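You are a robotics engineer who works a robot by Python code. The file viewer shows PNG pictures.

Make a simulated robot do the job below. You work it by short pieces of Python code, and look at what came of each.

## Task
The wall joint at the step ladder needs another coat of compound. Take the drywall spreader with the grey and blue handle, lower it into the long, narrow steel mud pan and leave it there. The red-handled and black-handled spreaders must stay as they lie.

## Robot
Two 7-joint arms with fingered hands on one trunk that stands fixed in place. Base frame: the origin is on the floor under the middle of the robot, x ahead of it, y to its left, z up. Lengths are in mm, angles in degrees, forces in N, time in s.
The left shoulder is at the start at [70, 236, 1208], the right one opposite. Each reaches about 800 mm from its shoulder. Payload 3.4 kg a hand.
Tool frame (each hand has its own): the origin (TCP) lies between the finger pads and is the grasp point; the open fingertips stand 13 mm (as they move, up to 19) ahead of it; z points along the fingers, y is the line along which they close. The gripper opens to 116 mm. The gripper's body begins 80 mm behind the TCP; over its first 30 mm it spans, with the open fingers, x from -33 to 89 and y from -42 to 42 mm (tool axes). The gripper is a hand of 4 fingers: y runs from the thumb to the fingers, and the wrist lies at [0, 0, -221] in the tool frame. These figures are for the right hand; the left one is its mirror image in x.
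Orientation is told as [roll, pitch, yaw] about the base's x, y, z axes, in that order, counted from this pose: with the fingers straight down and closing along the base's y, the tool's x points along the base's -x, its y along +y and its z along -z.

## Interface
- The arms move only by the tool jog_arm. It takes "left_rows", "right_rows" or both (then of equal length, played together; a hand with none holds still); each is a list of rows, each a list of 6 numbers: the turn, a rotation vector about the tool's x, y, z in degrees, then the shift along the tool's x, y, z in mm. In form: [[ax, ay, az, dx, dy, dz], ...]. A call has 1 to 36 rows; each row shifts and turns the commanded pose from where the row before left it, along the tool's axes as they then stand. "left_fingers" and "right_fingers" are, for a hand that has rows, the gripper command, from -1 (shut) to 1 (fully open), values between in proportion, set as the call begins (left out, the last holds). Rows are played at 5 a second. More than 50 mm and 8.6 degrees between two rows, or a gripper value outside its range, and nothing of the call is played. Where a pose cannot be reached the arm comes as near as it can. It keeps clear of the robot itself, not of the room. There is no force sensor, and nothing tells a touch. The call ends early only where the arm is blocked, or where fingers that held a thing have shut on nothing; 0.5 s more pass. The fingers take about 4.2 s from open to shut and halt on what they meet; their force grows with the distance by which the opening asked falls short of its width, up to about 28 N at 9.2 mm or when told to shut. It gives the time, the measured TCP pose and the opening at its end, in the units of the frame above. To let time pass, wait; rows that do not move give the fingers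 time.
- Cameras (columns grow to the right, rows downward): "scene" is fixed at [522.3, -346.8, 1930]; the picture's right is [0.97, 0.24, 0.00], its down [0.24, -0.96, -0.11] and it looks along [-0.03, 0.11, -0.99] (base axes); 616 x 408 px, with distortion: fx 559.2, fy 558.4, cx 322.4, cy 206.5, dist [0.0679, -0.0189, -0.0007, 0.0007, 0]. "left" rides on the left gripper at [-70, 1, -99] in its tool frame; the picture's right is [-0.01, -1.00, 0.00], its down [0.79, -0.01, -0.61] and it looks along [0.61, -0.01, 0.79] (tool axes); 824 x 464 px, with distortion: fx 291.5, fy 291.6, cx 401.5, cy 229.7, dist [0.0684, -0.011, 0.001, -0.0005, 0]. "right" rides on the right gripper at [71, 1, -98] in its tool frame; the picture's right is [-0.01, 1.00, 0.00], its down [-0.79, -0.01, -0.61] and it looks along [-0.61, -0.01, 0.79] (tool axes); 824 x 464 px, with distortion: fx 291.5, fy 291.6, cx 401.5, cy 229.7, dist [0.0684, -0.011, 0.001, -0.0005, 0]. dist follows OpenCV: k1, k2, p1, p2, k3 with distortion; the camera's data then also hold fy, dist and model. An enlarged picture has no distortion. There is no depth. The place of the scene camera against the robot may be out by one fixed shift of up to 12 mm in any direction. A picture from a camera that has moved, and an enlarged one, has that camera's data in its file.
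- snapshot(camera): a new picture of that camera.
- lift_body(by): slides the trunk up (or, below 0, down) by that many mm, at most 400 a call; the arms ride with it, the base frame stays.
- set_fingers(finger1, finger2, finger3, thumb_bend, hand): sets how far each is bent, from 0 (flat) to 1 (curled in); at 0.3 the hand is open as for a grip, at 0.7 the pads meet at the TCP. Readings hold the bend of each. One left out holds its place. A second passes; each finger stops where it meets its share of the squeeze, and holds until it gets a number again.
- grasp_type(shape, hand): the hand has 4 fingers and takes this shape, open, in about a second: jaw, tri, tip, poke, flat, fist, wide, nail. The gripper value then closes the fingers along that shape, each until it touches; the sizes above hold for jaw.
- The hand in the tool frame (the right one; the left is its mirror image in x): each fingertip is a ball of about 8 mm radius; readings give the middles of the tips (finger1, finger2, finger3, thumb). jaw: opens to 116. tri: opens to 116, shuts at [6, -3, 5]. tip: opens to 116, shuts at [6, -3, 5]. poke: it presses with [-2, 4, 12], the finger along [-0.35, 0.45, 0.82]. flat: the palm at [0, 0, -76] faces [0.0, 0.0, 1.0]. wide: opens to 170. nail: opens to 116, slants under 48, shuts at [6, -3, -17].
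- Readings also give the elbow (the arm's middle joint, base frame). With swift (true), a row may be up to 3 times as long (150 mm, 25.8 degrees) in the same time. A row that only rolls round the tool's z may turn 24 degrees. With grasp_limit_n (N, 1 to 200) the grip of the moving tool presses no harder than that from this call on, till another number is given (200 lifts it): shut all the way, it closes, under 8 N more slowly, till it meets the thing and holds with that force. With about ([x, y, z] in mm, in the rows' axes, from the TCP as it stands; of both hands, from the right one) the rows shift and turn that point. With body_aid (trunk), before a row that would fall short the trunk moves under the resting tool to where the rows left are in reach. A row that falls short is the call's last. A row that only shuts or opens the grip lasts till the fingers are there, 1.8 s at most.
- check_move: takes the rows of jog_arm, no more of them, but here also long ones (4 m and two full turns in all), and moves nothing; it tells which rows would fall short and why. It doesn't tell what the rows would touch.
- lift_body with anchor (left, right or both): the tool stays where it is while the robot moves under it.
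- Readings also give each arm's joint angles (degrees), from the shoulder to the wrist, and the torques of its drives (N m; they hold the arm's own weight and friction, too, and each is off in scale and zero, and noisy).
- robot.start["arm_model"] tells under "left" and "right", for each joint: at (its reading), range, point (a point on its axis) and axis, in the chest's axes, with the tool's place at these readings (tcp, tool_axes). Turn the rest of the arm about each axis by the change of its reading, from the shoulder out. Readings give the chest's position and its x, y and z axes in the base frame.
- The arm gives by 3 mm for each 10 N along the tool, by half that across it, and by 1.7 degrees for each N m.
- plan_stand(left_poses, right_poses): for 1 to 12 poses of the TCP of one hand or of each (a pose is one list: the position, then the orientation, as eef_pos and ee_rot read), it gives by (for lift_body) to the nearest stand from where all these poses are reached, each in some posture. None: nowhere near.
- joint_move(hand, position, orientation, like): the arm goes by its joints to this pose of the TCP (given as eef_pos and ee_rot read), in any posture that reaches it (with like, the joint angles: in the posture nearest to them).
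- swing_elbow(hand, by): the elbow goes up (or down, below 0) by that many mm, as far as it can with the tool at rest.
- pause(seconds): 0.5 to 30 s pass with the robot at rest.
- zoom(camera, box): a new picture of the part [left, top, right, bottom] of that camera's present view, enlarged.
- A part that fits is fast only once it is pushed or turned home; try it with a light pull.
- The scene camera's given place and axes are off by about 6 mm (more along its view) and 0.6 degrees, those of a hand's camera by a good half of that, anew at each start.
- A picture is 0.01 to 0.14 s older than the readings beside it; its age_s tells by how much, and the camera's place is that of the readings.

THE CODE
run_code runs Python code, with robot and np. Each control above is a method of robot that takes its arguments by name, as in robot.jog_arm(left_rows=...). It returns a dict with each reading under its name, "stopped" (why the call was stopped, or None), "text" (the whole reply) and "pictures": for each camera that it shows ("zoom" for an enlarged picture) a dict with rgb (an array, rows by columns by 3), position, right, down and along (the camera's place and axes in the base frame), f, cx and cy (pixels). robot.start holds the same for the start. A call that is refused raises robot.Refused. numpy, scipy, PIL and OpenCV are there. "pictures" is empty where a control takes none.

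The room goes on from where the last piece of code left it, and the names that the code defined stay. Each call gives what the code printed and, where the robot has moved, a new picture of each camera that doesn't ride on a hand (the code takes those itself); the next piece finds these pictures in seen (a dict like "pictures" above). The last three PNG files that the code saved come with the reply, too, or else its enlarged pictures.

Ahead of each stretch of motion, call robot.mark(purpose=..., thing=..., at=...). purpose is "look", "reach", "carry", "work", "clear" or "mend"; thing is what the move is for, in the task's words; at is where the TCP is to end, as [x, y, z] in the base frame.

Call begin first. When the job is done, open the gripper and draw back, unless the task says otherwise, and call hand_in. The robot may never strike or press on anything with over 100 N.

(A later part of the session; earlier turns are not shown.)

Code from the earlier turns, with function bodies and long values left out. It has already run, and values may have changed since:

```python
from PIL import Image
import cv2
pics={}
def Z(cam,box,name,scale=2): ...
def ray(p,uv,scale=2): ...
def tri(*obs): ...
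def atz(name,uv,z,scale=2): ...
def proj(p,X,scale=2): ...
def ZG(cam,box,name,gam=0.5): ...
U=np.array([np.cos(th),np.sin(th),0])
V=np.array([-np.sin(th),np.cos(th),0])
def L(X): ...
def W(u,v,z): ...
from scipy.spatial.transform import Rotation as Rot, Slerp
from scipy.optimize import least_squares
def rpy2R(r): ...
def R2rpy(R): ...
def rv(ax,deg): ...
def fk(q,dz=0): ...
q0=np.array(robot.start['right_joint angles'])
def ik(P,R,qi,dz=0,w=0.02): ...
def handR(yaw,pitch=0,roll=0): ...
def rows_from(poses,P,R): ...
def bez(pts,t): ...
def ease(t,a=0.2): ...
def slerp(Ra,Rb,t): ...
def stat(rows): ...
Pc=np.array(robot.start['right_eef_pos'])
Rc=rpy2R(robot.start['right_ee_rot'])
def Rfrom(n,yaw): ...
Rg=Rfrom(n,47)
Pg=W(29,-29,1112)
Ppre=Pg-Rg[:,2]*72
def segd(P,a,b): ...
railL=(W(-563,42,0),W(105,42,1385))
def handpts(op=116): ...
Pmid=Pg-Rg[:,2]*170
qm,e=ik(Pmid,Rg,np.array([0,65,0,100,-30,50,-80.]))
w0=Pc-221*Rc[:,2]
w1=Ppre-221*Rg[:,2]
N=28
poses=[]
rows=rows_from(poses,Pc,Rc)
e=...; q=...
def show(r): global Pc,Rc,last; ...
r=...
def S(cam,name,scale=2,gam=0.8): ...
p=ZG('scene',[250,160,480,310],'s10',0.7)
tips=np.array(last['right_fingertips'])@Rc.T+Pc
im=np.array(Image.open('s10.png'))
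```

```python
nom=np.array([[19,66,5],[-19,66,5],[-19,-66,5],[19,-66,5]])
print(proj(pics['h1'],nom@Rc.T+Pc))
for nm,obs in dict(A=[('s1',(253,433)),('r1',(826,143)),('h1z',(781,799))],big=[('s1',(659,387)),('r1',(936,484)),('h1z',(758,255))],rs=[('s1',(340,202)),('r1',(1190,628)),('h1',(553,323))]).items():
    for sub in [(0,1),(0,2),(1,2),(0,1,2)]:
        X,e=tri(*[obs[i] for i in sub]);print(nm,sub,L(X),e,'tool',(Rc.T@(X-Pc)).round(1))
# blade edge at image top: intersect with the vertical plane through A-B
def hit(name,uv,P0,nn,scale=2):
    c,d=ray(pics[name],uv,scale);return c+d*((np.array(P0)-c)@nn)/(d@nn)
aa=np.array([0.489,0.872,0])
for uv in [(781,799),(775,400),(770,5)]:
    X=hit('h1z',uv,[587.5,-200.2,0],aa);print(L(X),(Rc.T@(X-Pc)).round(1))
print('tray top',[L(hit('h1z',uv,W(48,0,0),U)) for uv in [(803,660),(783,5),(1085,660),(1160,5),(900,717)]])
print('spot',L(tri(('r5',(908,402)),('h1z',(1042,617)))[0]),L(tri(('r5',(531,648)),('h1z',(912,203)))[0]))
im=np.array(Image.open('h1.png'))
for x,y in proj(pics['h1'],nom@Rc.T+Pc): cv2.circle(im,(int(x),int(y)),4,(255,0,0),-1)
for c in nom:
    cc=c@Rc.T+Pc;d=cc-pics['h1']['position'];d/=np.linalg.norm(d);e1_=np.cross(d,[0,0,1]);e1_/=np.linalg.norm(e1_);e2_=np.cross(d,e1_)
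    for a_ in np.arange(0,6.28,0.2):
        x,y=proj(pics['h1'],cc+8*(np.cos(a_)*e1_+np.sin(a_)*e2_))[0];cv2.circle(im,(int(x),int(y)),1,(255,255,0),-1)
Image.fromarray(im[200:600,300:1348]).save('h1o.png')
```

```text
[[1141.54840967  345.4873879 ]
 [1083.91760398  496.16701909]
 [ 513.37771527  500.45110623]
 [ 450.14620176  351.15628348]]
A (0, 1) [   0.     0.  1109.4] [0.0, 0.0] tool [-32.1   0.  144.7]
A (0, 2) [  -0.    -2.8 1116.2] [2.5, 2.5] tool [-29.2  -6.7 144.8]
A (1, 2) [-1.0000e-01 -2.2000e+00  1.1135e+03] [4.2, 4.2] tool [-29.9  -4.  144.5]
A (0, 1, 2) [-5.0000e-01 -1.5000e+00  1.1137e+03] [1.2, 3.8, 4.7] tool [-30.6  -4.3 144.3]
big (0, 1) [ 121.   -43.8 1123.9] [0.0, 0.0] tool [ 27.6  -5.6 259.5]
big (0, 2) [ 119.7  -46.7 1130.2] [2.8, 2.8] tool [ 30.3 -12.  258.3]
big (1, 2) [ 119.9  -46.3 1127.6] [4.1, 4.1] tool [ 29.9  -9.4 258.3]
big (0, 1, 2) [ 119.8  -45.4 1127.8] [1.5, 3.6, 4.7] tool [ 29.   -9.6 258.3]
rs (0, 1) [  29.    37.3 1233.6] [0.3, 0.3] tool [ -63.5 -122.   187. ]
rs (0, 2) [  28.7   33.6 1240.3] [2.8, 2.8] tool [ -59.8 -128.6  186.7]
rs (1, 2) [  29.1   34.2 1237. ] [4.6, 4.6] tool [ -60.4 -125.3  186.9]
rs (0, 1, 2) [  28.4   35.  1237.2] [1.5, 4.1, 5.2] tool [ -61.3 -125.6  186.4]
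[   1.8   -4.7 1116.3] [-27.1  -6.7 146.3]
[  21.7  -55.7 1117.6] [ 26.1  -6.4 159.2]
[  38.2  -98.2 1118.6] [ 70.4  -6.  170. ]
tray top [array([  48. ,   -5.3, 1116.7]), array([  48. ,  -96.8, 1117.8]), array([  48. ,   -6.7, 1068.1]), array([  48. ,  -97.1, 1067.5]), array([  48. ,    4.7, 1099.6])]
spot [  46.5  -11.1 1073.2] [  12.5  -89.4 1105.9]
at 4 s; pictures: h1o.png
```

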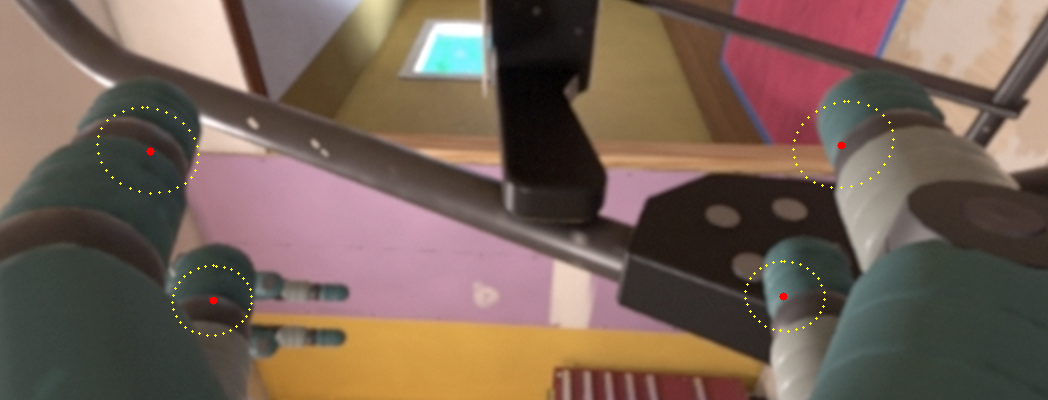

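```python
def camkind(n): return 's' if n[0]=='s' else ('l' if n[0]=='l' else 'r')
def corr(p,x):
    B=np.stack([p['right'],p['down'],p['along']],1);q=dict(p)
    q['position']=np.array(p['position'])+B@x[:3]
    B2=B@Rot.from_rotvec(np.radians(x[3:])).as_matrix()
    q['right'],q['down'],q['along']=B2.T;return q
raw=dict(pics)
tw=nom@Rc.T+Pc
known=[('h1',(1175,318),tw[0],4),('h1',(1106,475),tw[1],4),('h1',(515,482),tw[2],4),('h1',(445,325),tw[3],4),
       ('s10',(442,570),tw[0],2.5),('s10',(375,465),tw[1],2.5),('s10',(336,452),tw[2],2.5),('s10',(416,573),tw[3],2.5)]
tr=dict(A=[('s1',(253,433)),('r1',(826,143)),('h1z',(779,799))],big=[('s1',(659,387)),('r1',(936,484)),('h1z',(757,255))],rs=[('s1',(340,202)),('r1',(1190,628)),('h1',(553,323))],
 rs2=[('s1',(262,263)),('r1',(1084,405)),('h1',(620,348))],B=[('s1',(612,757)),('r1',(494,484))],A2=[('s8',(566,134)),('r5',(995,515))],B2=[('s8',(1037,553)),('r5',(648,848))],
 spot=[('r5',(908,402)),('h1z',(1042,617))],wh=[('s1',(670,624)),('r1',(660,516))],riv1=[('s1',(580,360)),('r1',(961,419))],riv2=[('s1',(644,417)),('r1',(897,474))],
 bl1=[('s1',(530,348)),('r1',(972,369))],bl2=[('s1',(669,471)),('r1',(836,489))],
 p1=[('s2',(216,517)),('r2',(581,163)),('l1',(1057,416))],p2=[('s2',(349,742)),('r2',(425,342)),('l1',(1518,79))],p3=[('s2',(877,113)),('r2',(1135,627))],
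 b4=[('s2',(949,321)),('r2',(973,654))],b2=[('s2',(360,686)),('r2',(487,282))],
 rod1=[('s2',(733,101)),('r2',(1120,662)),('h1',(1422,118))],rod2=[('s2',(720,64)),('r2',(1150,647)),('h1',(1384,164))],
 sp1=[('s9',(437,183)),('r3',(1133,611))],sp4=[('s9',(555,437)),('r3',(963,685))],sp6=[('s9',(703,456)),('r3',(981,743))],rodend=[('s9',(440,815)),('r3',(706,353))])
def bundle():
    global cal,PT
    names=list(tr);X0=np.array([tri(*tr[k])[0] for k in names])
    def f(x):
        c=dict(s=x[:6],r=x[6:12],l=x[12:18]);X=x[18:].reshape(-1,3)
        res=[x[:3]/6,x[3:6]/0.45,x[6:9]/2.5,x[9:12]/0.3,x[12:15]/2.5,x[15:18]/0.3]
        cp={n:corr(raw[n],c[camkind(n)]) for n in raw}
        for n,uv,P,s in known: res.append((proj(cp[n],P)[0]-uv)/s)
        for k,P in zip(names,X):
            for n,uv in tr[k]: res.append((proj(cp[n],P)[0]-uv)/2.)
        return np.concatenate(res)
    s=least_squares(f,np.r_[np.zeros(18),X0.ravel()])
    cal=dict(s=s.x[:6],r=s.x[6:12],l=s.x[12:18]);PT=dict(zip(names,s.x[18:].reshape(-1,3)))
    print({k:v.round(2) for k,v in cal.items()},'cost',round(s.cost,1),np.abs(s.fun).max().round(1))
np.set_printoptions(suppress=True)
bundle()
for k,X in PT.items(): print(k,X.round(1),L(X),(Rc.T@(X-Pc)).round(1))
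for n in raw: pics[n]=corr(raw[n],cal[camkind(n)])
for uv in [(781,799),(775,400),(770,5)]:
    X=hit('h1z',uv,PT['A'],aa);print(L(X),(Rc.T@(X-Pc)).round(1))
zt=PT['sp1'][2]-2
print('tray',L(atz('s8',(568,55),zt)),L(atz('s8',(925,790),zt)),L(atz('s8',(578,100),zt-6)),L(atz('s8',(188,296),zt-16)),'bottom edge',L(atz('s8',(766,568),zt-48)))
```

```text
{'s': array([-0.87,  3.61,  3.11,  0.17, -0.05, -0.14]), 'r': array([-3.15,  3.98,  4.46, -0.18,  0.31,  0.01]), 'l': array([ 0.41,  0.51,  0.01, -0.05,  0.04,  0.13])} cost 13.9 1.8
A [ 585.2 -203.5 1117.8] [  -3.8   -1.1 1117.8] [-31.5  -8.6 141.3]
big [ 704.5 -160.3 1131.6] [ 115.7  -43.6 1131.6] [ 26.8 -13.7 254.8]
rs [ 584.3 -157.1 1238.9] [  24.9   35.3 1238.9] [ -62.  -127.5  183. ]
rs2 [ 569.9 -169.1 1199.6] [   6.2   35.2 1199.6] [-64.9 -89.7 161.8]
B [ 717.6 -276.8 1122.5] [  51.8 -141.8 1122.5] [115.5  -8.7 177.8]
A2 [ 612.4 -173.4 1120.9] [  36.2    4.8 1120.9] [-32.   -8.9 182. ]
B2 [ 728.  -236.9 1125. ] [  85.1 -117.7 1125. ] [ 96.   -9.  214.2]
spot [ 626.3 -180.7 1078. ] [  42.4   -9.6 1078. ] [-17.4  34.4 183.1]
wh [ 725.  -231.9 1128. ] [  86.  -111.9 1128. ] [ 90.4 -11.9 216.1]
riv1 [ 679.3 -157.7 1129.2] [  97.9  -25.5 1129.2] [  6.4 -12.6 239.5]
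riv2 [ 702.7 -170.8 1130. ] [ 107.6  -50.5 1130. ] [ 32.5 -12.7 245.8]
bl1 [ 663.9 -156.6 1125. ] [  86.6  -14.9 1125. ] [ -5.7  -9.3 229.4]
bl2 [ 714.7 -184.8 1126.7] [ 108.   -69.  1126.7] [ 50.8  -9.2 243.5]
p1 [ 468.  -466.5  786.6] [-261.5 -129.6  786.6] [  57.1  304.1 -153.7]
p2 [ 548.3 -545.2  787.5] [-249.6 -241.4  787.5] [ 169.4  304.5 -156.7]
p3 [ 708.4 -224.4  787.7] [ 78.  -95.6 787.7] [ 68.4 326.9 186.6]
b4 [ 772.1 -303.5  727.7] [  76.8 -197.1  727.7] [168.1 387.1 167.7]
b2 [ 548.  -530.   729.9] [-240.1 -229.4  729.9] [ 158.1  362.6 -149.8]
rod1 [ 631.7 -247.2  911.6] [  4.3 -64.4 911.6] [ 29.5 197.9 126.5]
rod2 [ 623.8 -235.   911.8] [  5.9 -50.  911.8] [ 15.4 197.7 130.1]
sp1 [ 734.8 -289.3 1120.7] [  57.1 -162.4 1120.7] [136.5  -6.5 180.2]
sp4 [ 783.5 -352.8 1121.1] [  54.3 -242.4 1121.1] [215.5  -6.7 166.9]
sp6 [ 826.2 -347.5 1121.4] [  90.7 -265.5 1121.4] [243.1  -4.3 199.7]
rodend [ 839.8 -494.3  909.9] [   7.8 -387.4  909.9] [350.1 201.3  86.8]
[  -3.8   -1.1 1117.6] [-31.4  -8.4 141.3]
[  15.6  -50.9 1118.9] [ 20.5  -8.1 153.9]
[  31.7  -92.3 1120. ] [ 63.7  -7.8 164.4]
tray [  44.8   20.2 1118.7] [  42.6 -152.4 1118.7] [  43.7   11.2 1112.7] [ -49.9    9.7 1102.7] bottom edge [  44.1  -97.7 1070.7]
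at 4 s; pictures: none, as the robot has not moved
```

```python
Pcmd=Pmid.copy();Rcmd=Rg.copy()
def go(poses,**kw):
    global Pcmd,Rcmd
    rows=rows_from(poses,Pcmd,Rcmd);stat(rows)
    r=robot.jog_arm(right_rows=rows,**kw)
    Pcmd,Rcmd=poses[-1];show(r)
    print(' err',(Pc-Pcmd).round(1),Rot.from_matrix(Rcmd.T@Rc).as_rotvec(degrees=True).round(1))
    return r
def line(P1,R1,N,a=0.3): return [(Pcmd+(P1-Pcmd)*ease(i/N,a),slerp(Rcmd,R1,ease(i/N,a))) for i in range(1,N+1)]
def onblade(u,v,off=0):
    P=W(u,v,0);P[2]=PT['A'][2]-0.3-((P-PT['A'])[:2]@n_bl[:2])/n_bl[2]+off;return P
n_bl=-Rg[:,1]
Pg=onblade(22,-28);Ppre=Pg-Rg[:,2]*18
print(L(Pg),L(Ppre))
robot.mark(purpose='reach',thing='drywall spreader with the grey and blue handle',at=[float(x) for x in Pg.round()])
r=go(line(Ppre,Rg,14),right_fingers=-0.55)
def S2(cam,name,**k):
    raw[name]=S(cam,name,**k);pics[name]=corr(raw[name],cal[camkind(name)]);return pics[name]
def Z2(cam,box,name,gam=0.7):
    raw[name]=ZG(cam,box,name,gam);pics[name]=corr(raw[name],cal[camkind(name)]);return pics[name]
S2('right','h2');Z2('scene',[340,150,500,270],'s11',0.55);Z2('right',[310,100,490,290],'h2z',0.6)
```

```text
[  22.   -28.  1119.7] [   4.2  -30.4 1118.4]
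14 rows; max turn 0.0 max shift 14.9
stopped None t 7.4 P [ 609.4 -221.2 1118.8] L [   3.6  -30.1 1118.8] rot [-94.0, 0.8, 137.1] w 25.3
 q [31.0, 61.5, -33.5, 97.1, -22.3, 25.4, -90.8] elbow [165.6, -470.4, 1094.2] chest [3.8, -1.5, 1208.5]
 tips [[18.7, 20.8, 5.0], [-18.3, 20.7, 4.5], [-20.2, -20.7, 4.9], [19.1, -21.3, 4.9]] bend [0.61, 0.61, 0.61, 0.62] tq [9.54, 5.39, 6.93, 2.36, 0.29, -0.08, 0.0]
 err [-0.7 -0.2  0.4] [-0.1 -0.1  0.3]
at 7 s; pictures: scene, h2.png, s11.png, h2z.png
```

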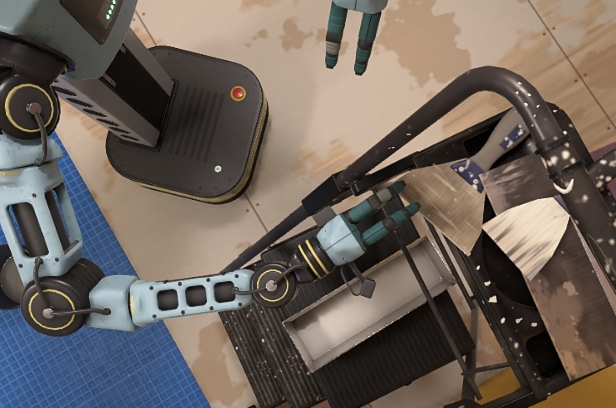

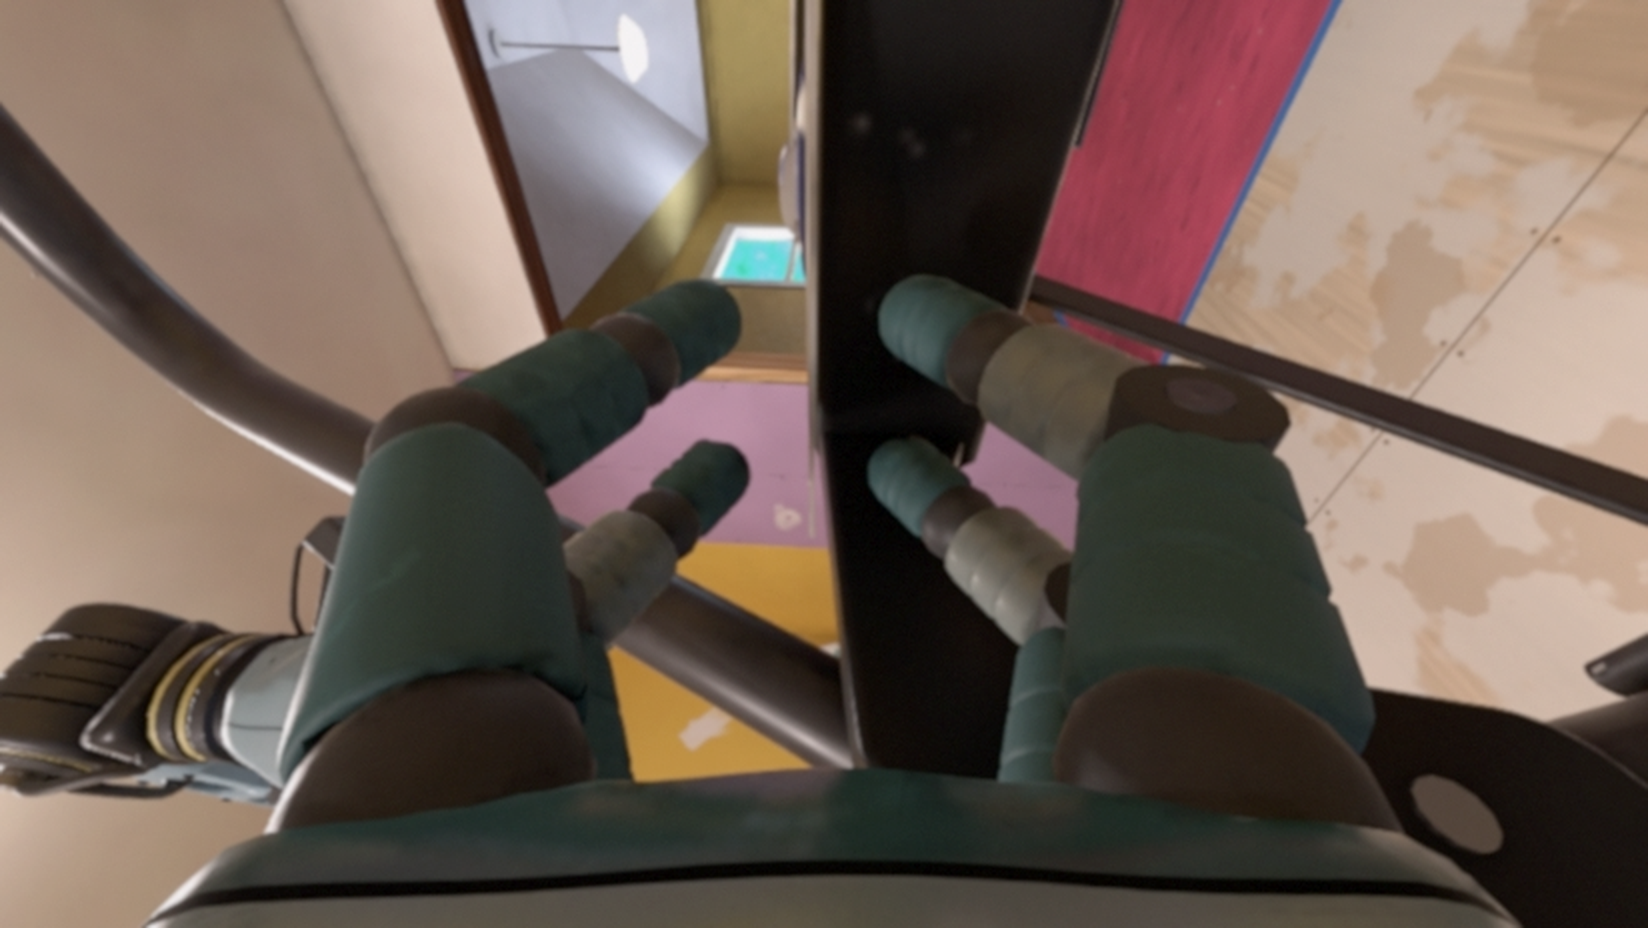

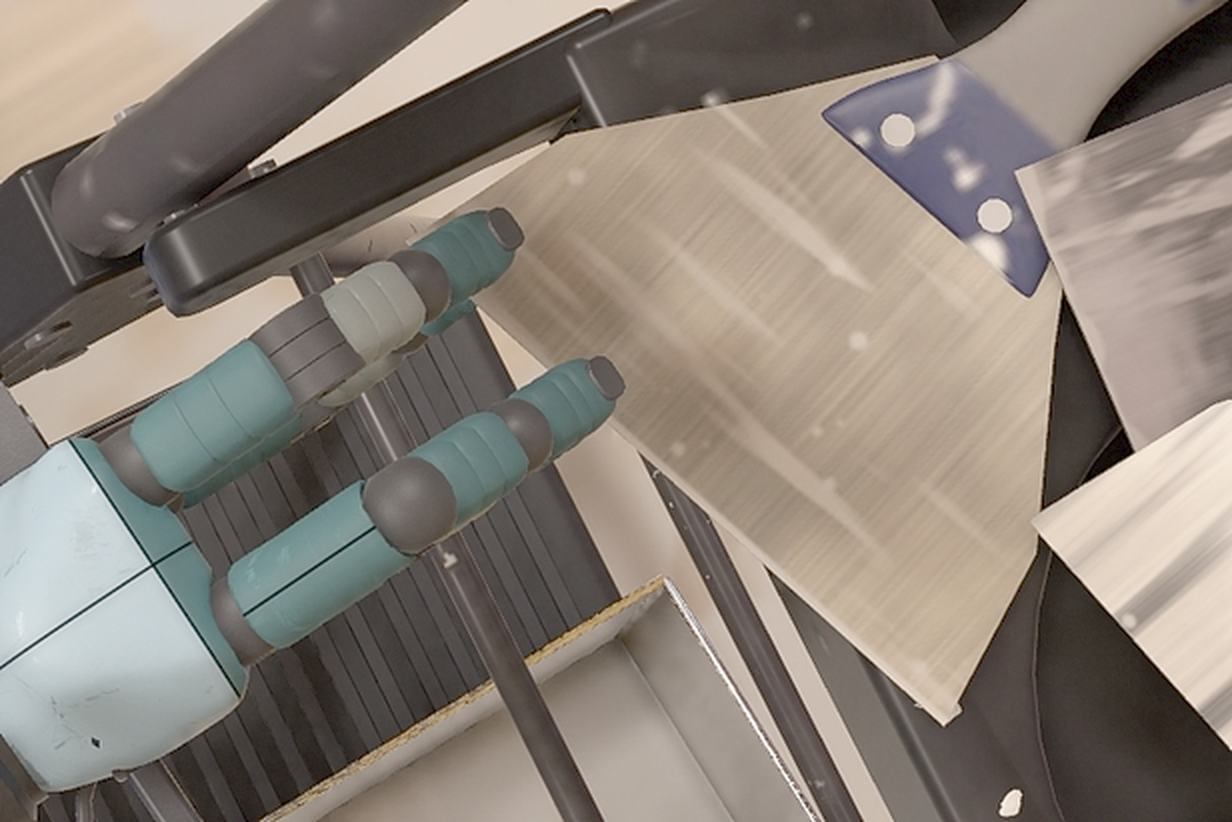

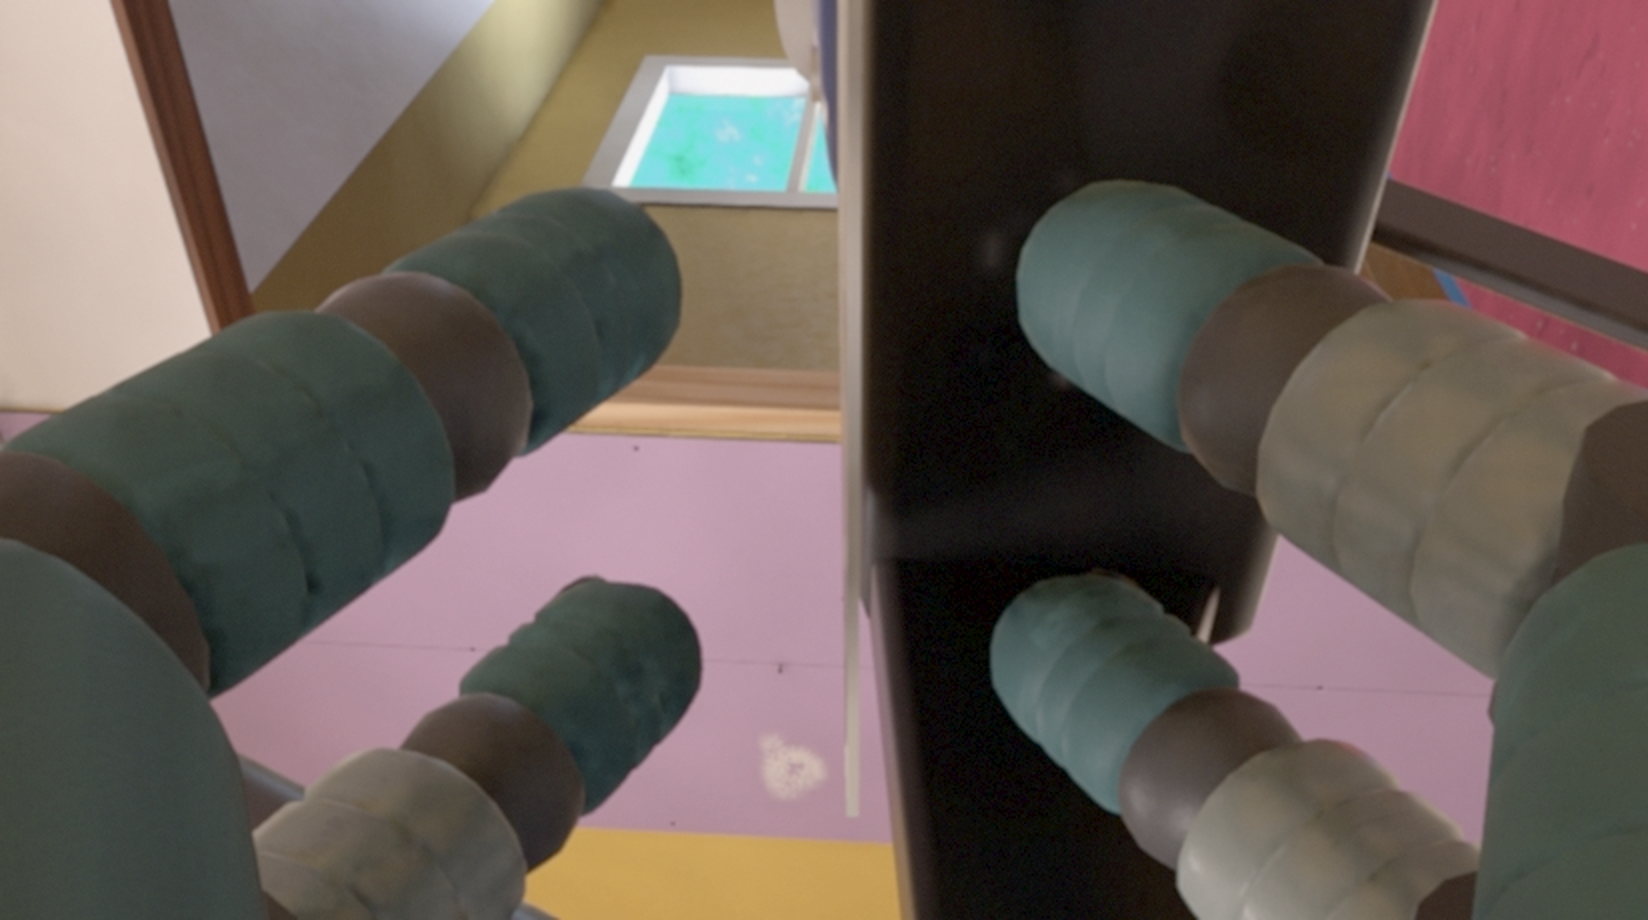

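```python
Pg=Pcmd+Rg[:,2]*21+np.array([0,0,-0.4])
r=go(line(Pg,Rg,4),right_fingers=-0.72)
r=go([(Pg,Rg)]*2,right_fingers=-1)
S2('right','h3');Z2('scene',[340,90,580,290],'s12',0.7);Z2('right',[310,40,490,290],'h3z',0.6)
```

```text
4 rows; max turn 0.0 max shift 7.4
stopped None t 8.5 P [ 623.5 -204.5 1119.6] L [  25.1  -26.2 1119.6] rot [-94.0, 0.9, 137.2] w 15.9
 q [35.8, 58.5, -37.4, 94.9, -25.2, 24.2, -88.8] elbow [181.6, -460.3, 1093.0] chest [4.0, -1.3, 1208.5]
 tips [[19.4, 16.2, 3.6], [-18.9, 15.3, 3.5], [-18.7, -15.7, 3.6], [18.5, -15.5, 5.4]] bend [0.65, 0.65, 0.65, 0.65] tq [10.36, 4.96, 7.0, 2.77, 0.26, -0.09, 0.0]
 err [-0.8  1.1  0.1] [-0.1 -0.2  0.2]
2 rows; max turn 0.0 max shift 0.0
stopped None t 10.1 P [ 623.9 -204.2 1120.1] L [  25.6  -26.2 1120.1] rot [-94.0, 1.0, 137.1] w 0.0
 q [35.9, 58.5, -37.4, 94.9, -25.3, 24.1, -88.8] elbow [181.6, -460.3, 1093.0] chest [4.0, -1.1, 1208.6]
 tips [[18.8, 6.3, 4.4], [-18.5, 6.2, 4.6], [-19.0, -5.0, 3.3], [19.0, -4.9, 4.5]] bend [0.71, 0.71, 0.71, 0.7] tq [8.98, 5.18, 6.3, 2.13, 0.25, 0.13, -0.01]
 err [-0.4  1.4  0.6] [-0.1 -0.1  0.1]
at 10 s; pictures: scene, h3.png, s12.png, h3z.png
```

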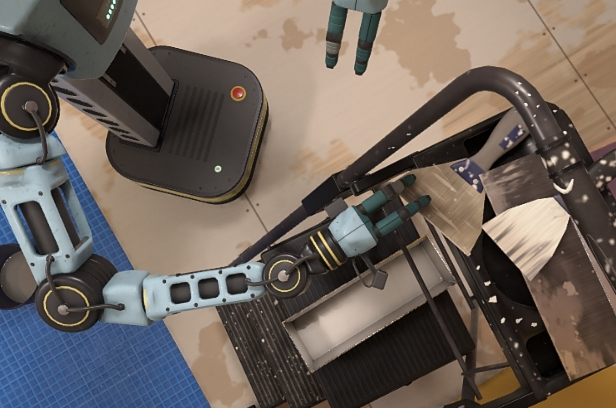

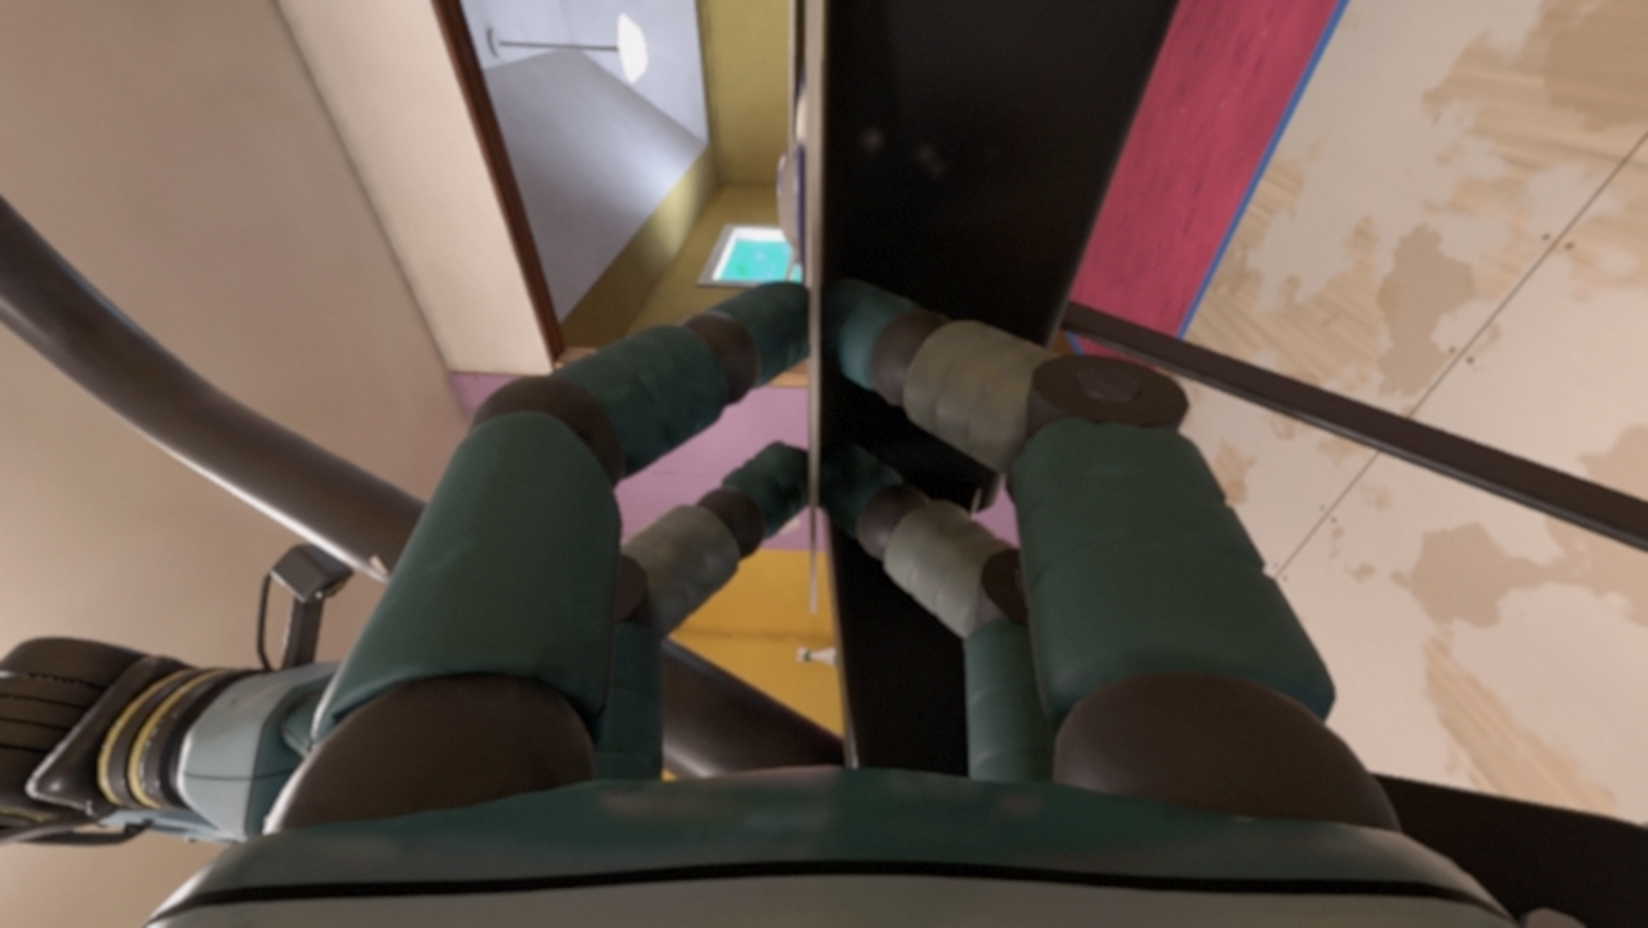

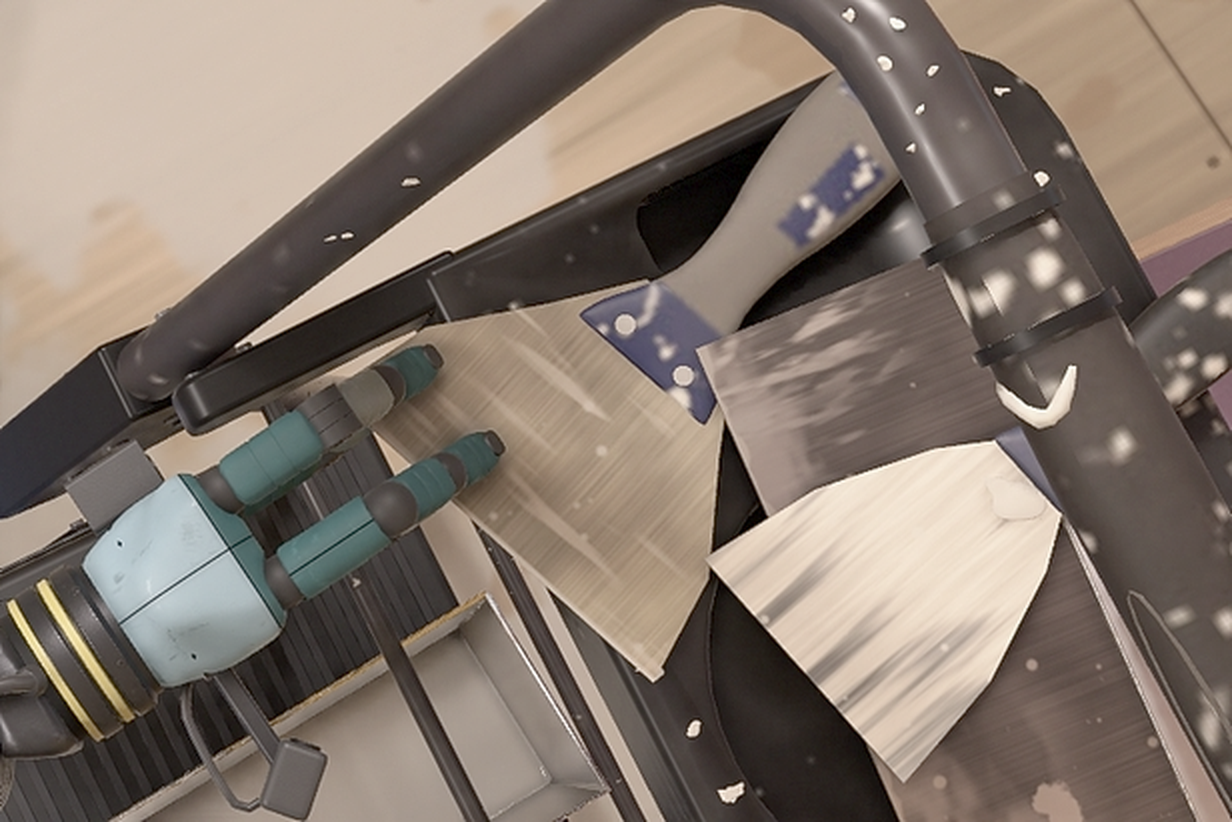

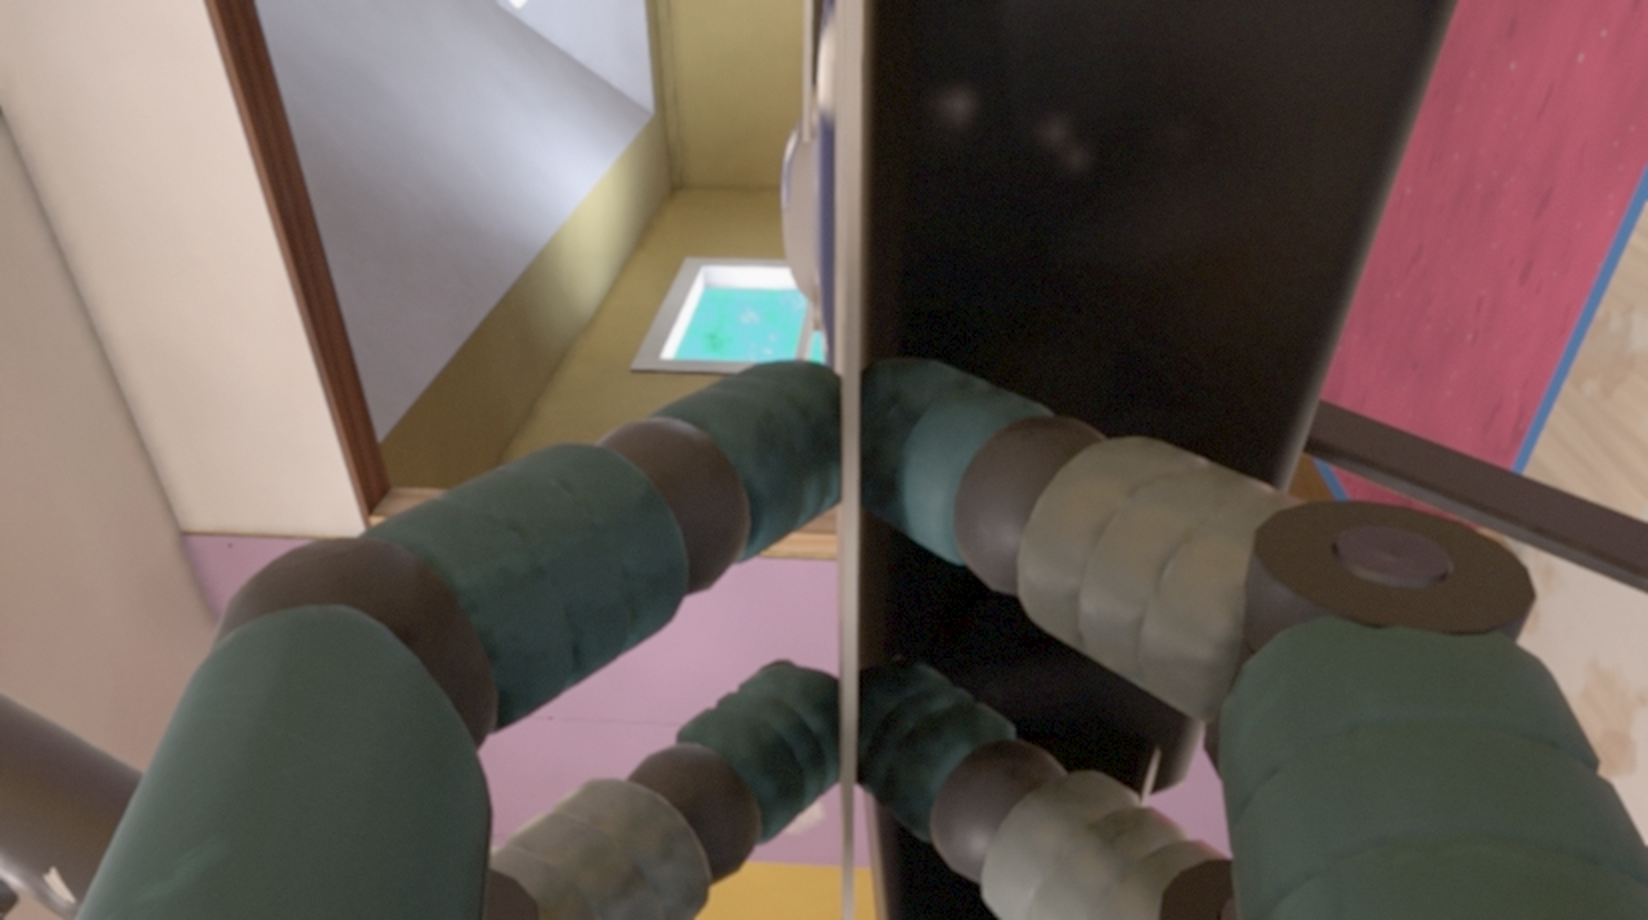

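```python
Pgr,Rgr=Pc.copy(),Rc.copy()
TOOL={k:Rgr.T@(PT[k]-Pgr) for k in ['A','B','A2','B2','riv1','riv2','bl1','bl2']}
print({k:v.round(1) for k,v in TOOL.items()})
robot.mark(purpose='carry',thing='drywall spreader with the grey and blue handle',at=[540.,-450.,820.])
r=go(line(Pcmd-U*30+V*1+[0,0,-1.8],Rg,7))
S2('right','h4');Z2('scene',[340,90,580,290],'s13',0.7)
```

```text
{'A': array([-28.9,  -0. , -25.8]), 'B': array([118.1,   0.4,  10.6]), 'A2': array([-29.3,  -0.3,  14.8]), 'B2': array([98.6,  0.1, 47. ]), 'riv1': array([ 9.1, -3.9, 72.3]), 'riv2': array([35.1, -3.8, 78.6]), 'bl1': array([-3. , -0.6, 62.2]), 'bl2': array([53.4, -0.3, 76.3])}
7 rows; max turn 0.0 max shift 6.1
stopped None t 11.9 P [ 599.9 -223.  1118.3] L [  -4.9  -25.5 1118.3] rot [-94.0, 0.9, 137.2] w 0.0
 q [27.8, 63.0, -30.8, 99.2, -21.3, 25.3, -91.6] elbow [155.2, -472.6, 1097.0] chest [3.8, -1.4, 1208.5]
 tips [[18.8, 6.3, 4.4], [-18.5, 6.2, 4.6], [-19.0, -5.0, 3.3], [19.0, -4.9, 4.5]] bend [0.71, 0.71, 0.71, 0.7] tq [8.44, 6.95, 7.33, 2.6, 0.44, -0.01, -0.07]
 err [-0.6  0.9  0.6] [-0.1 -0.2  0.2]
at 12 s; pictures: scene, h4.png, s13.png
```

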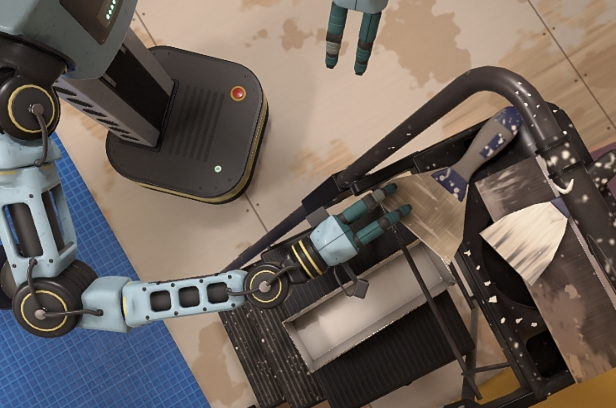

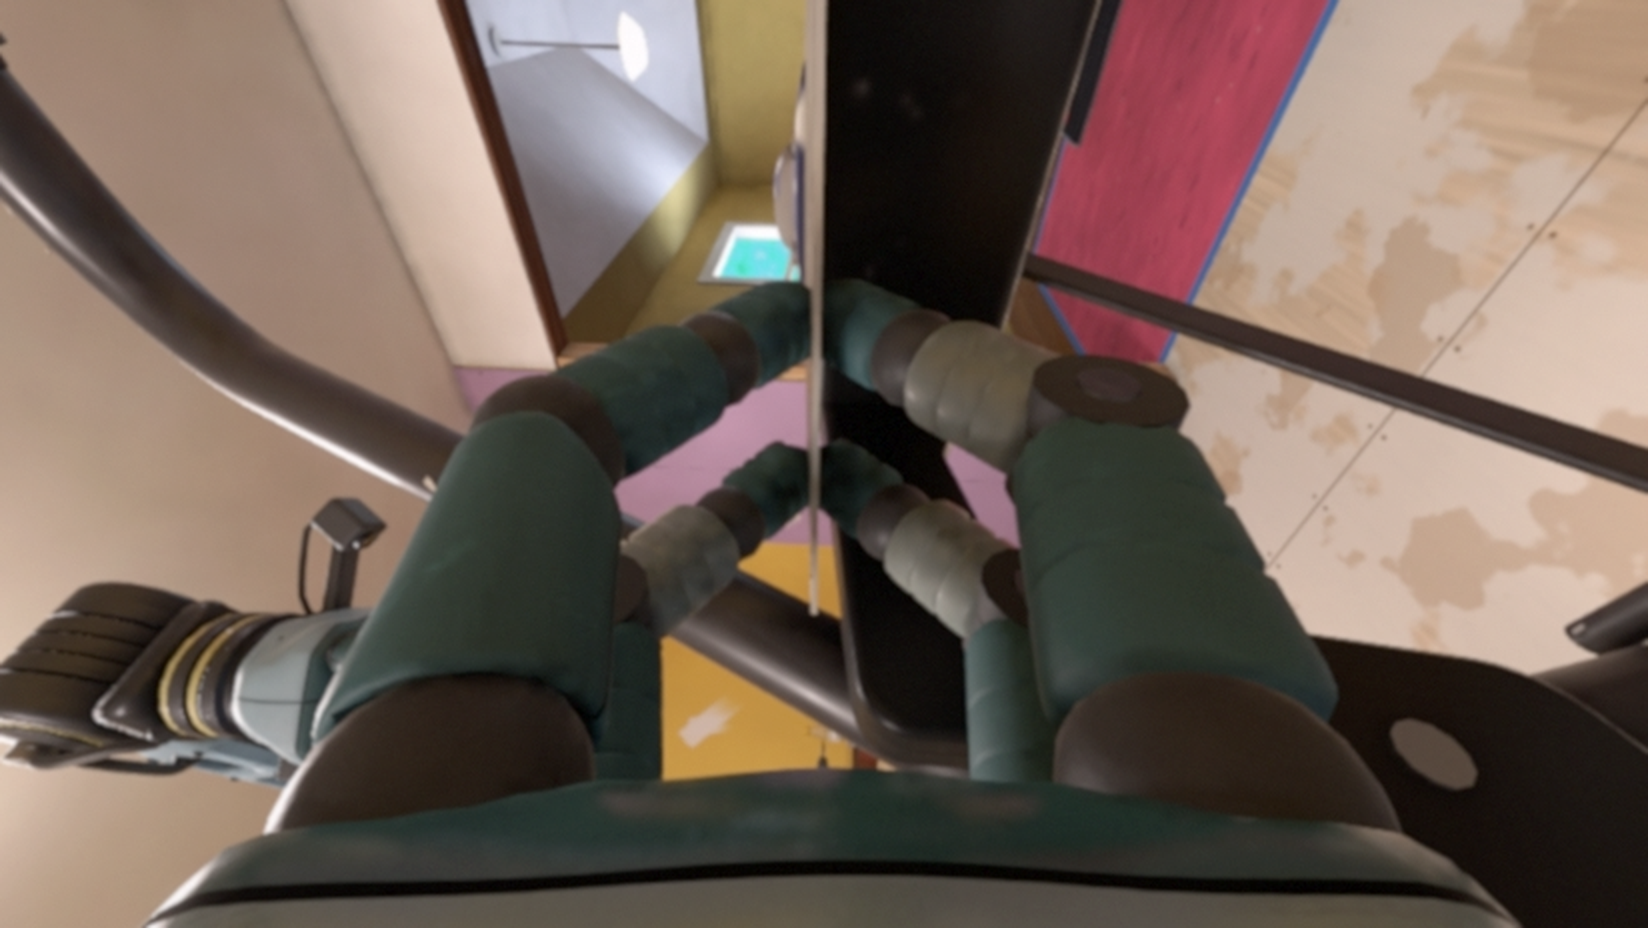

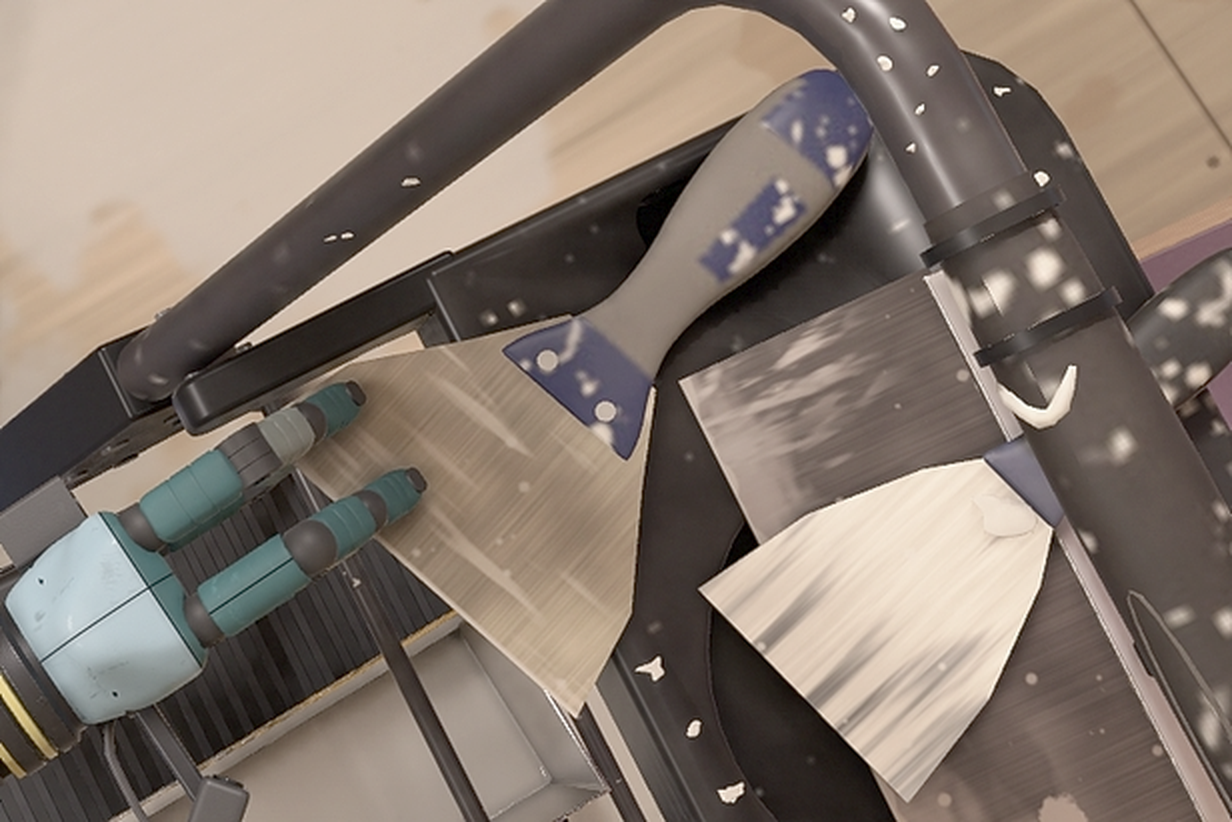

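```python
Z2('scene',[440,230,600,400],'s14',0.5)
Z2('scene',[440,50,616,200],'s15',1.0)
for nm,a,b in [('red corner',(696,348),(678,381)),('black corner',(707,556),(698,588)),('black corner2',(903,781),(907,801)),('black neck',(996,441),(983,458))]:
    print(nm,L(atz('s12',a,1128)),L(atz('s13',b,1128)))
a=np.array(Image.open('s9.png').convert('L'));b=np.array(Image.open('s14.png').convert('L'))
Image.fromarray(np.stack([a,b,b],2)).save('diff.png')
```

```text
red corner [ 116.9  -43.4 1128. ] [ 105.7  -51.1 1128. ]
black corner [  86.7 -110.4 1128. ] [  78.7 -119.  1128. ]
black corner2 [ 112.1 -208.4 1128. ] [ 110.2 -215.  1128. ]
black neck [ 196.7 -117.8 1128. ] [ 189.8 -121.2 1128. ]
at 12 s; pictures: s14.png, s15.png, diff.png
```

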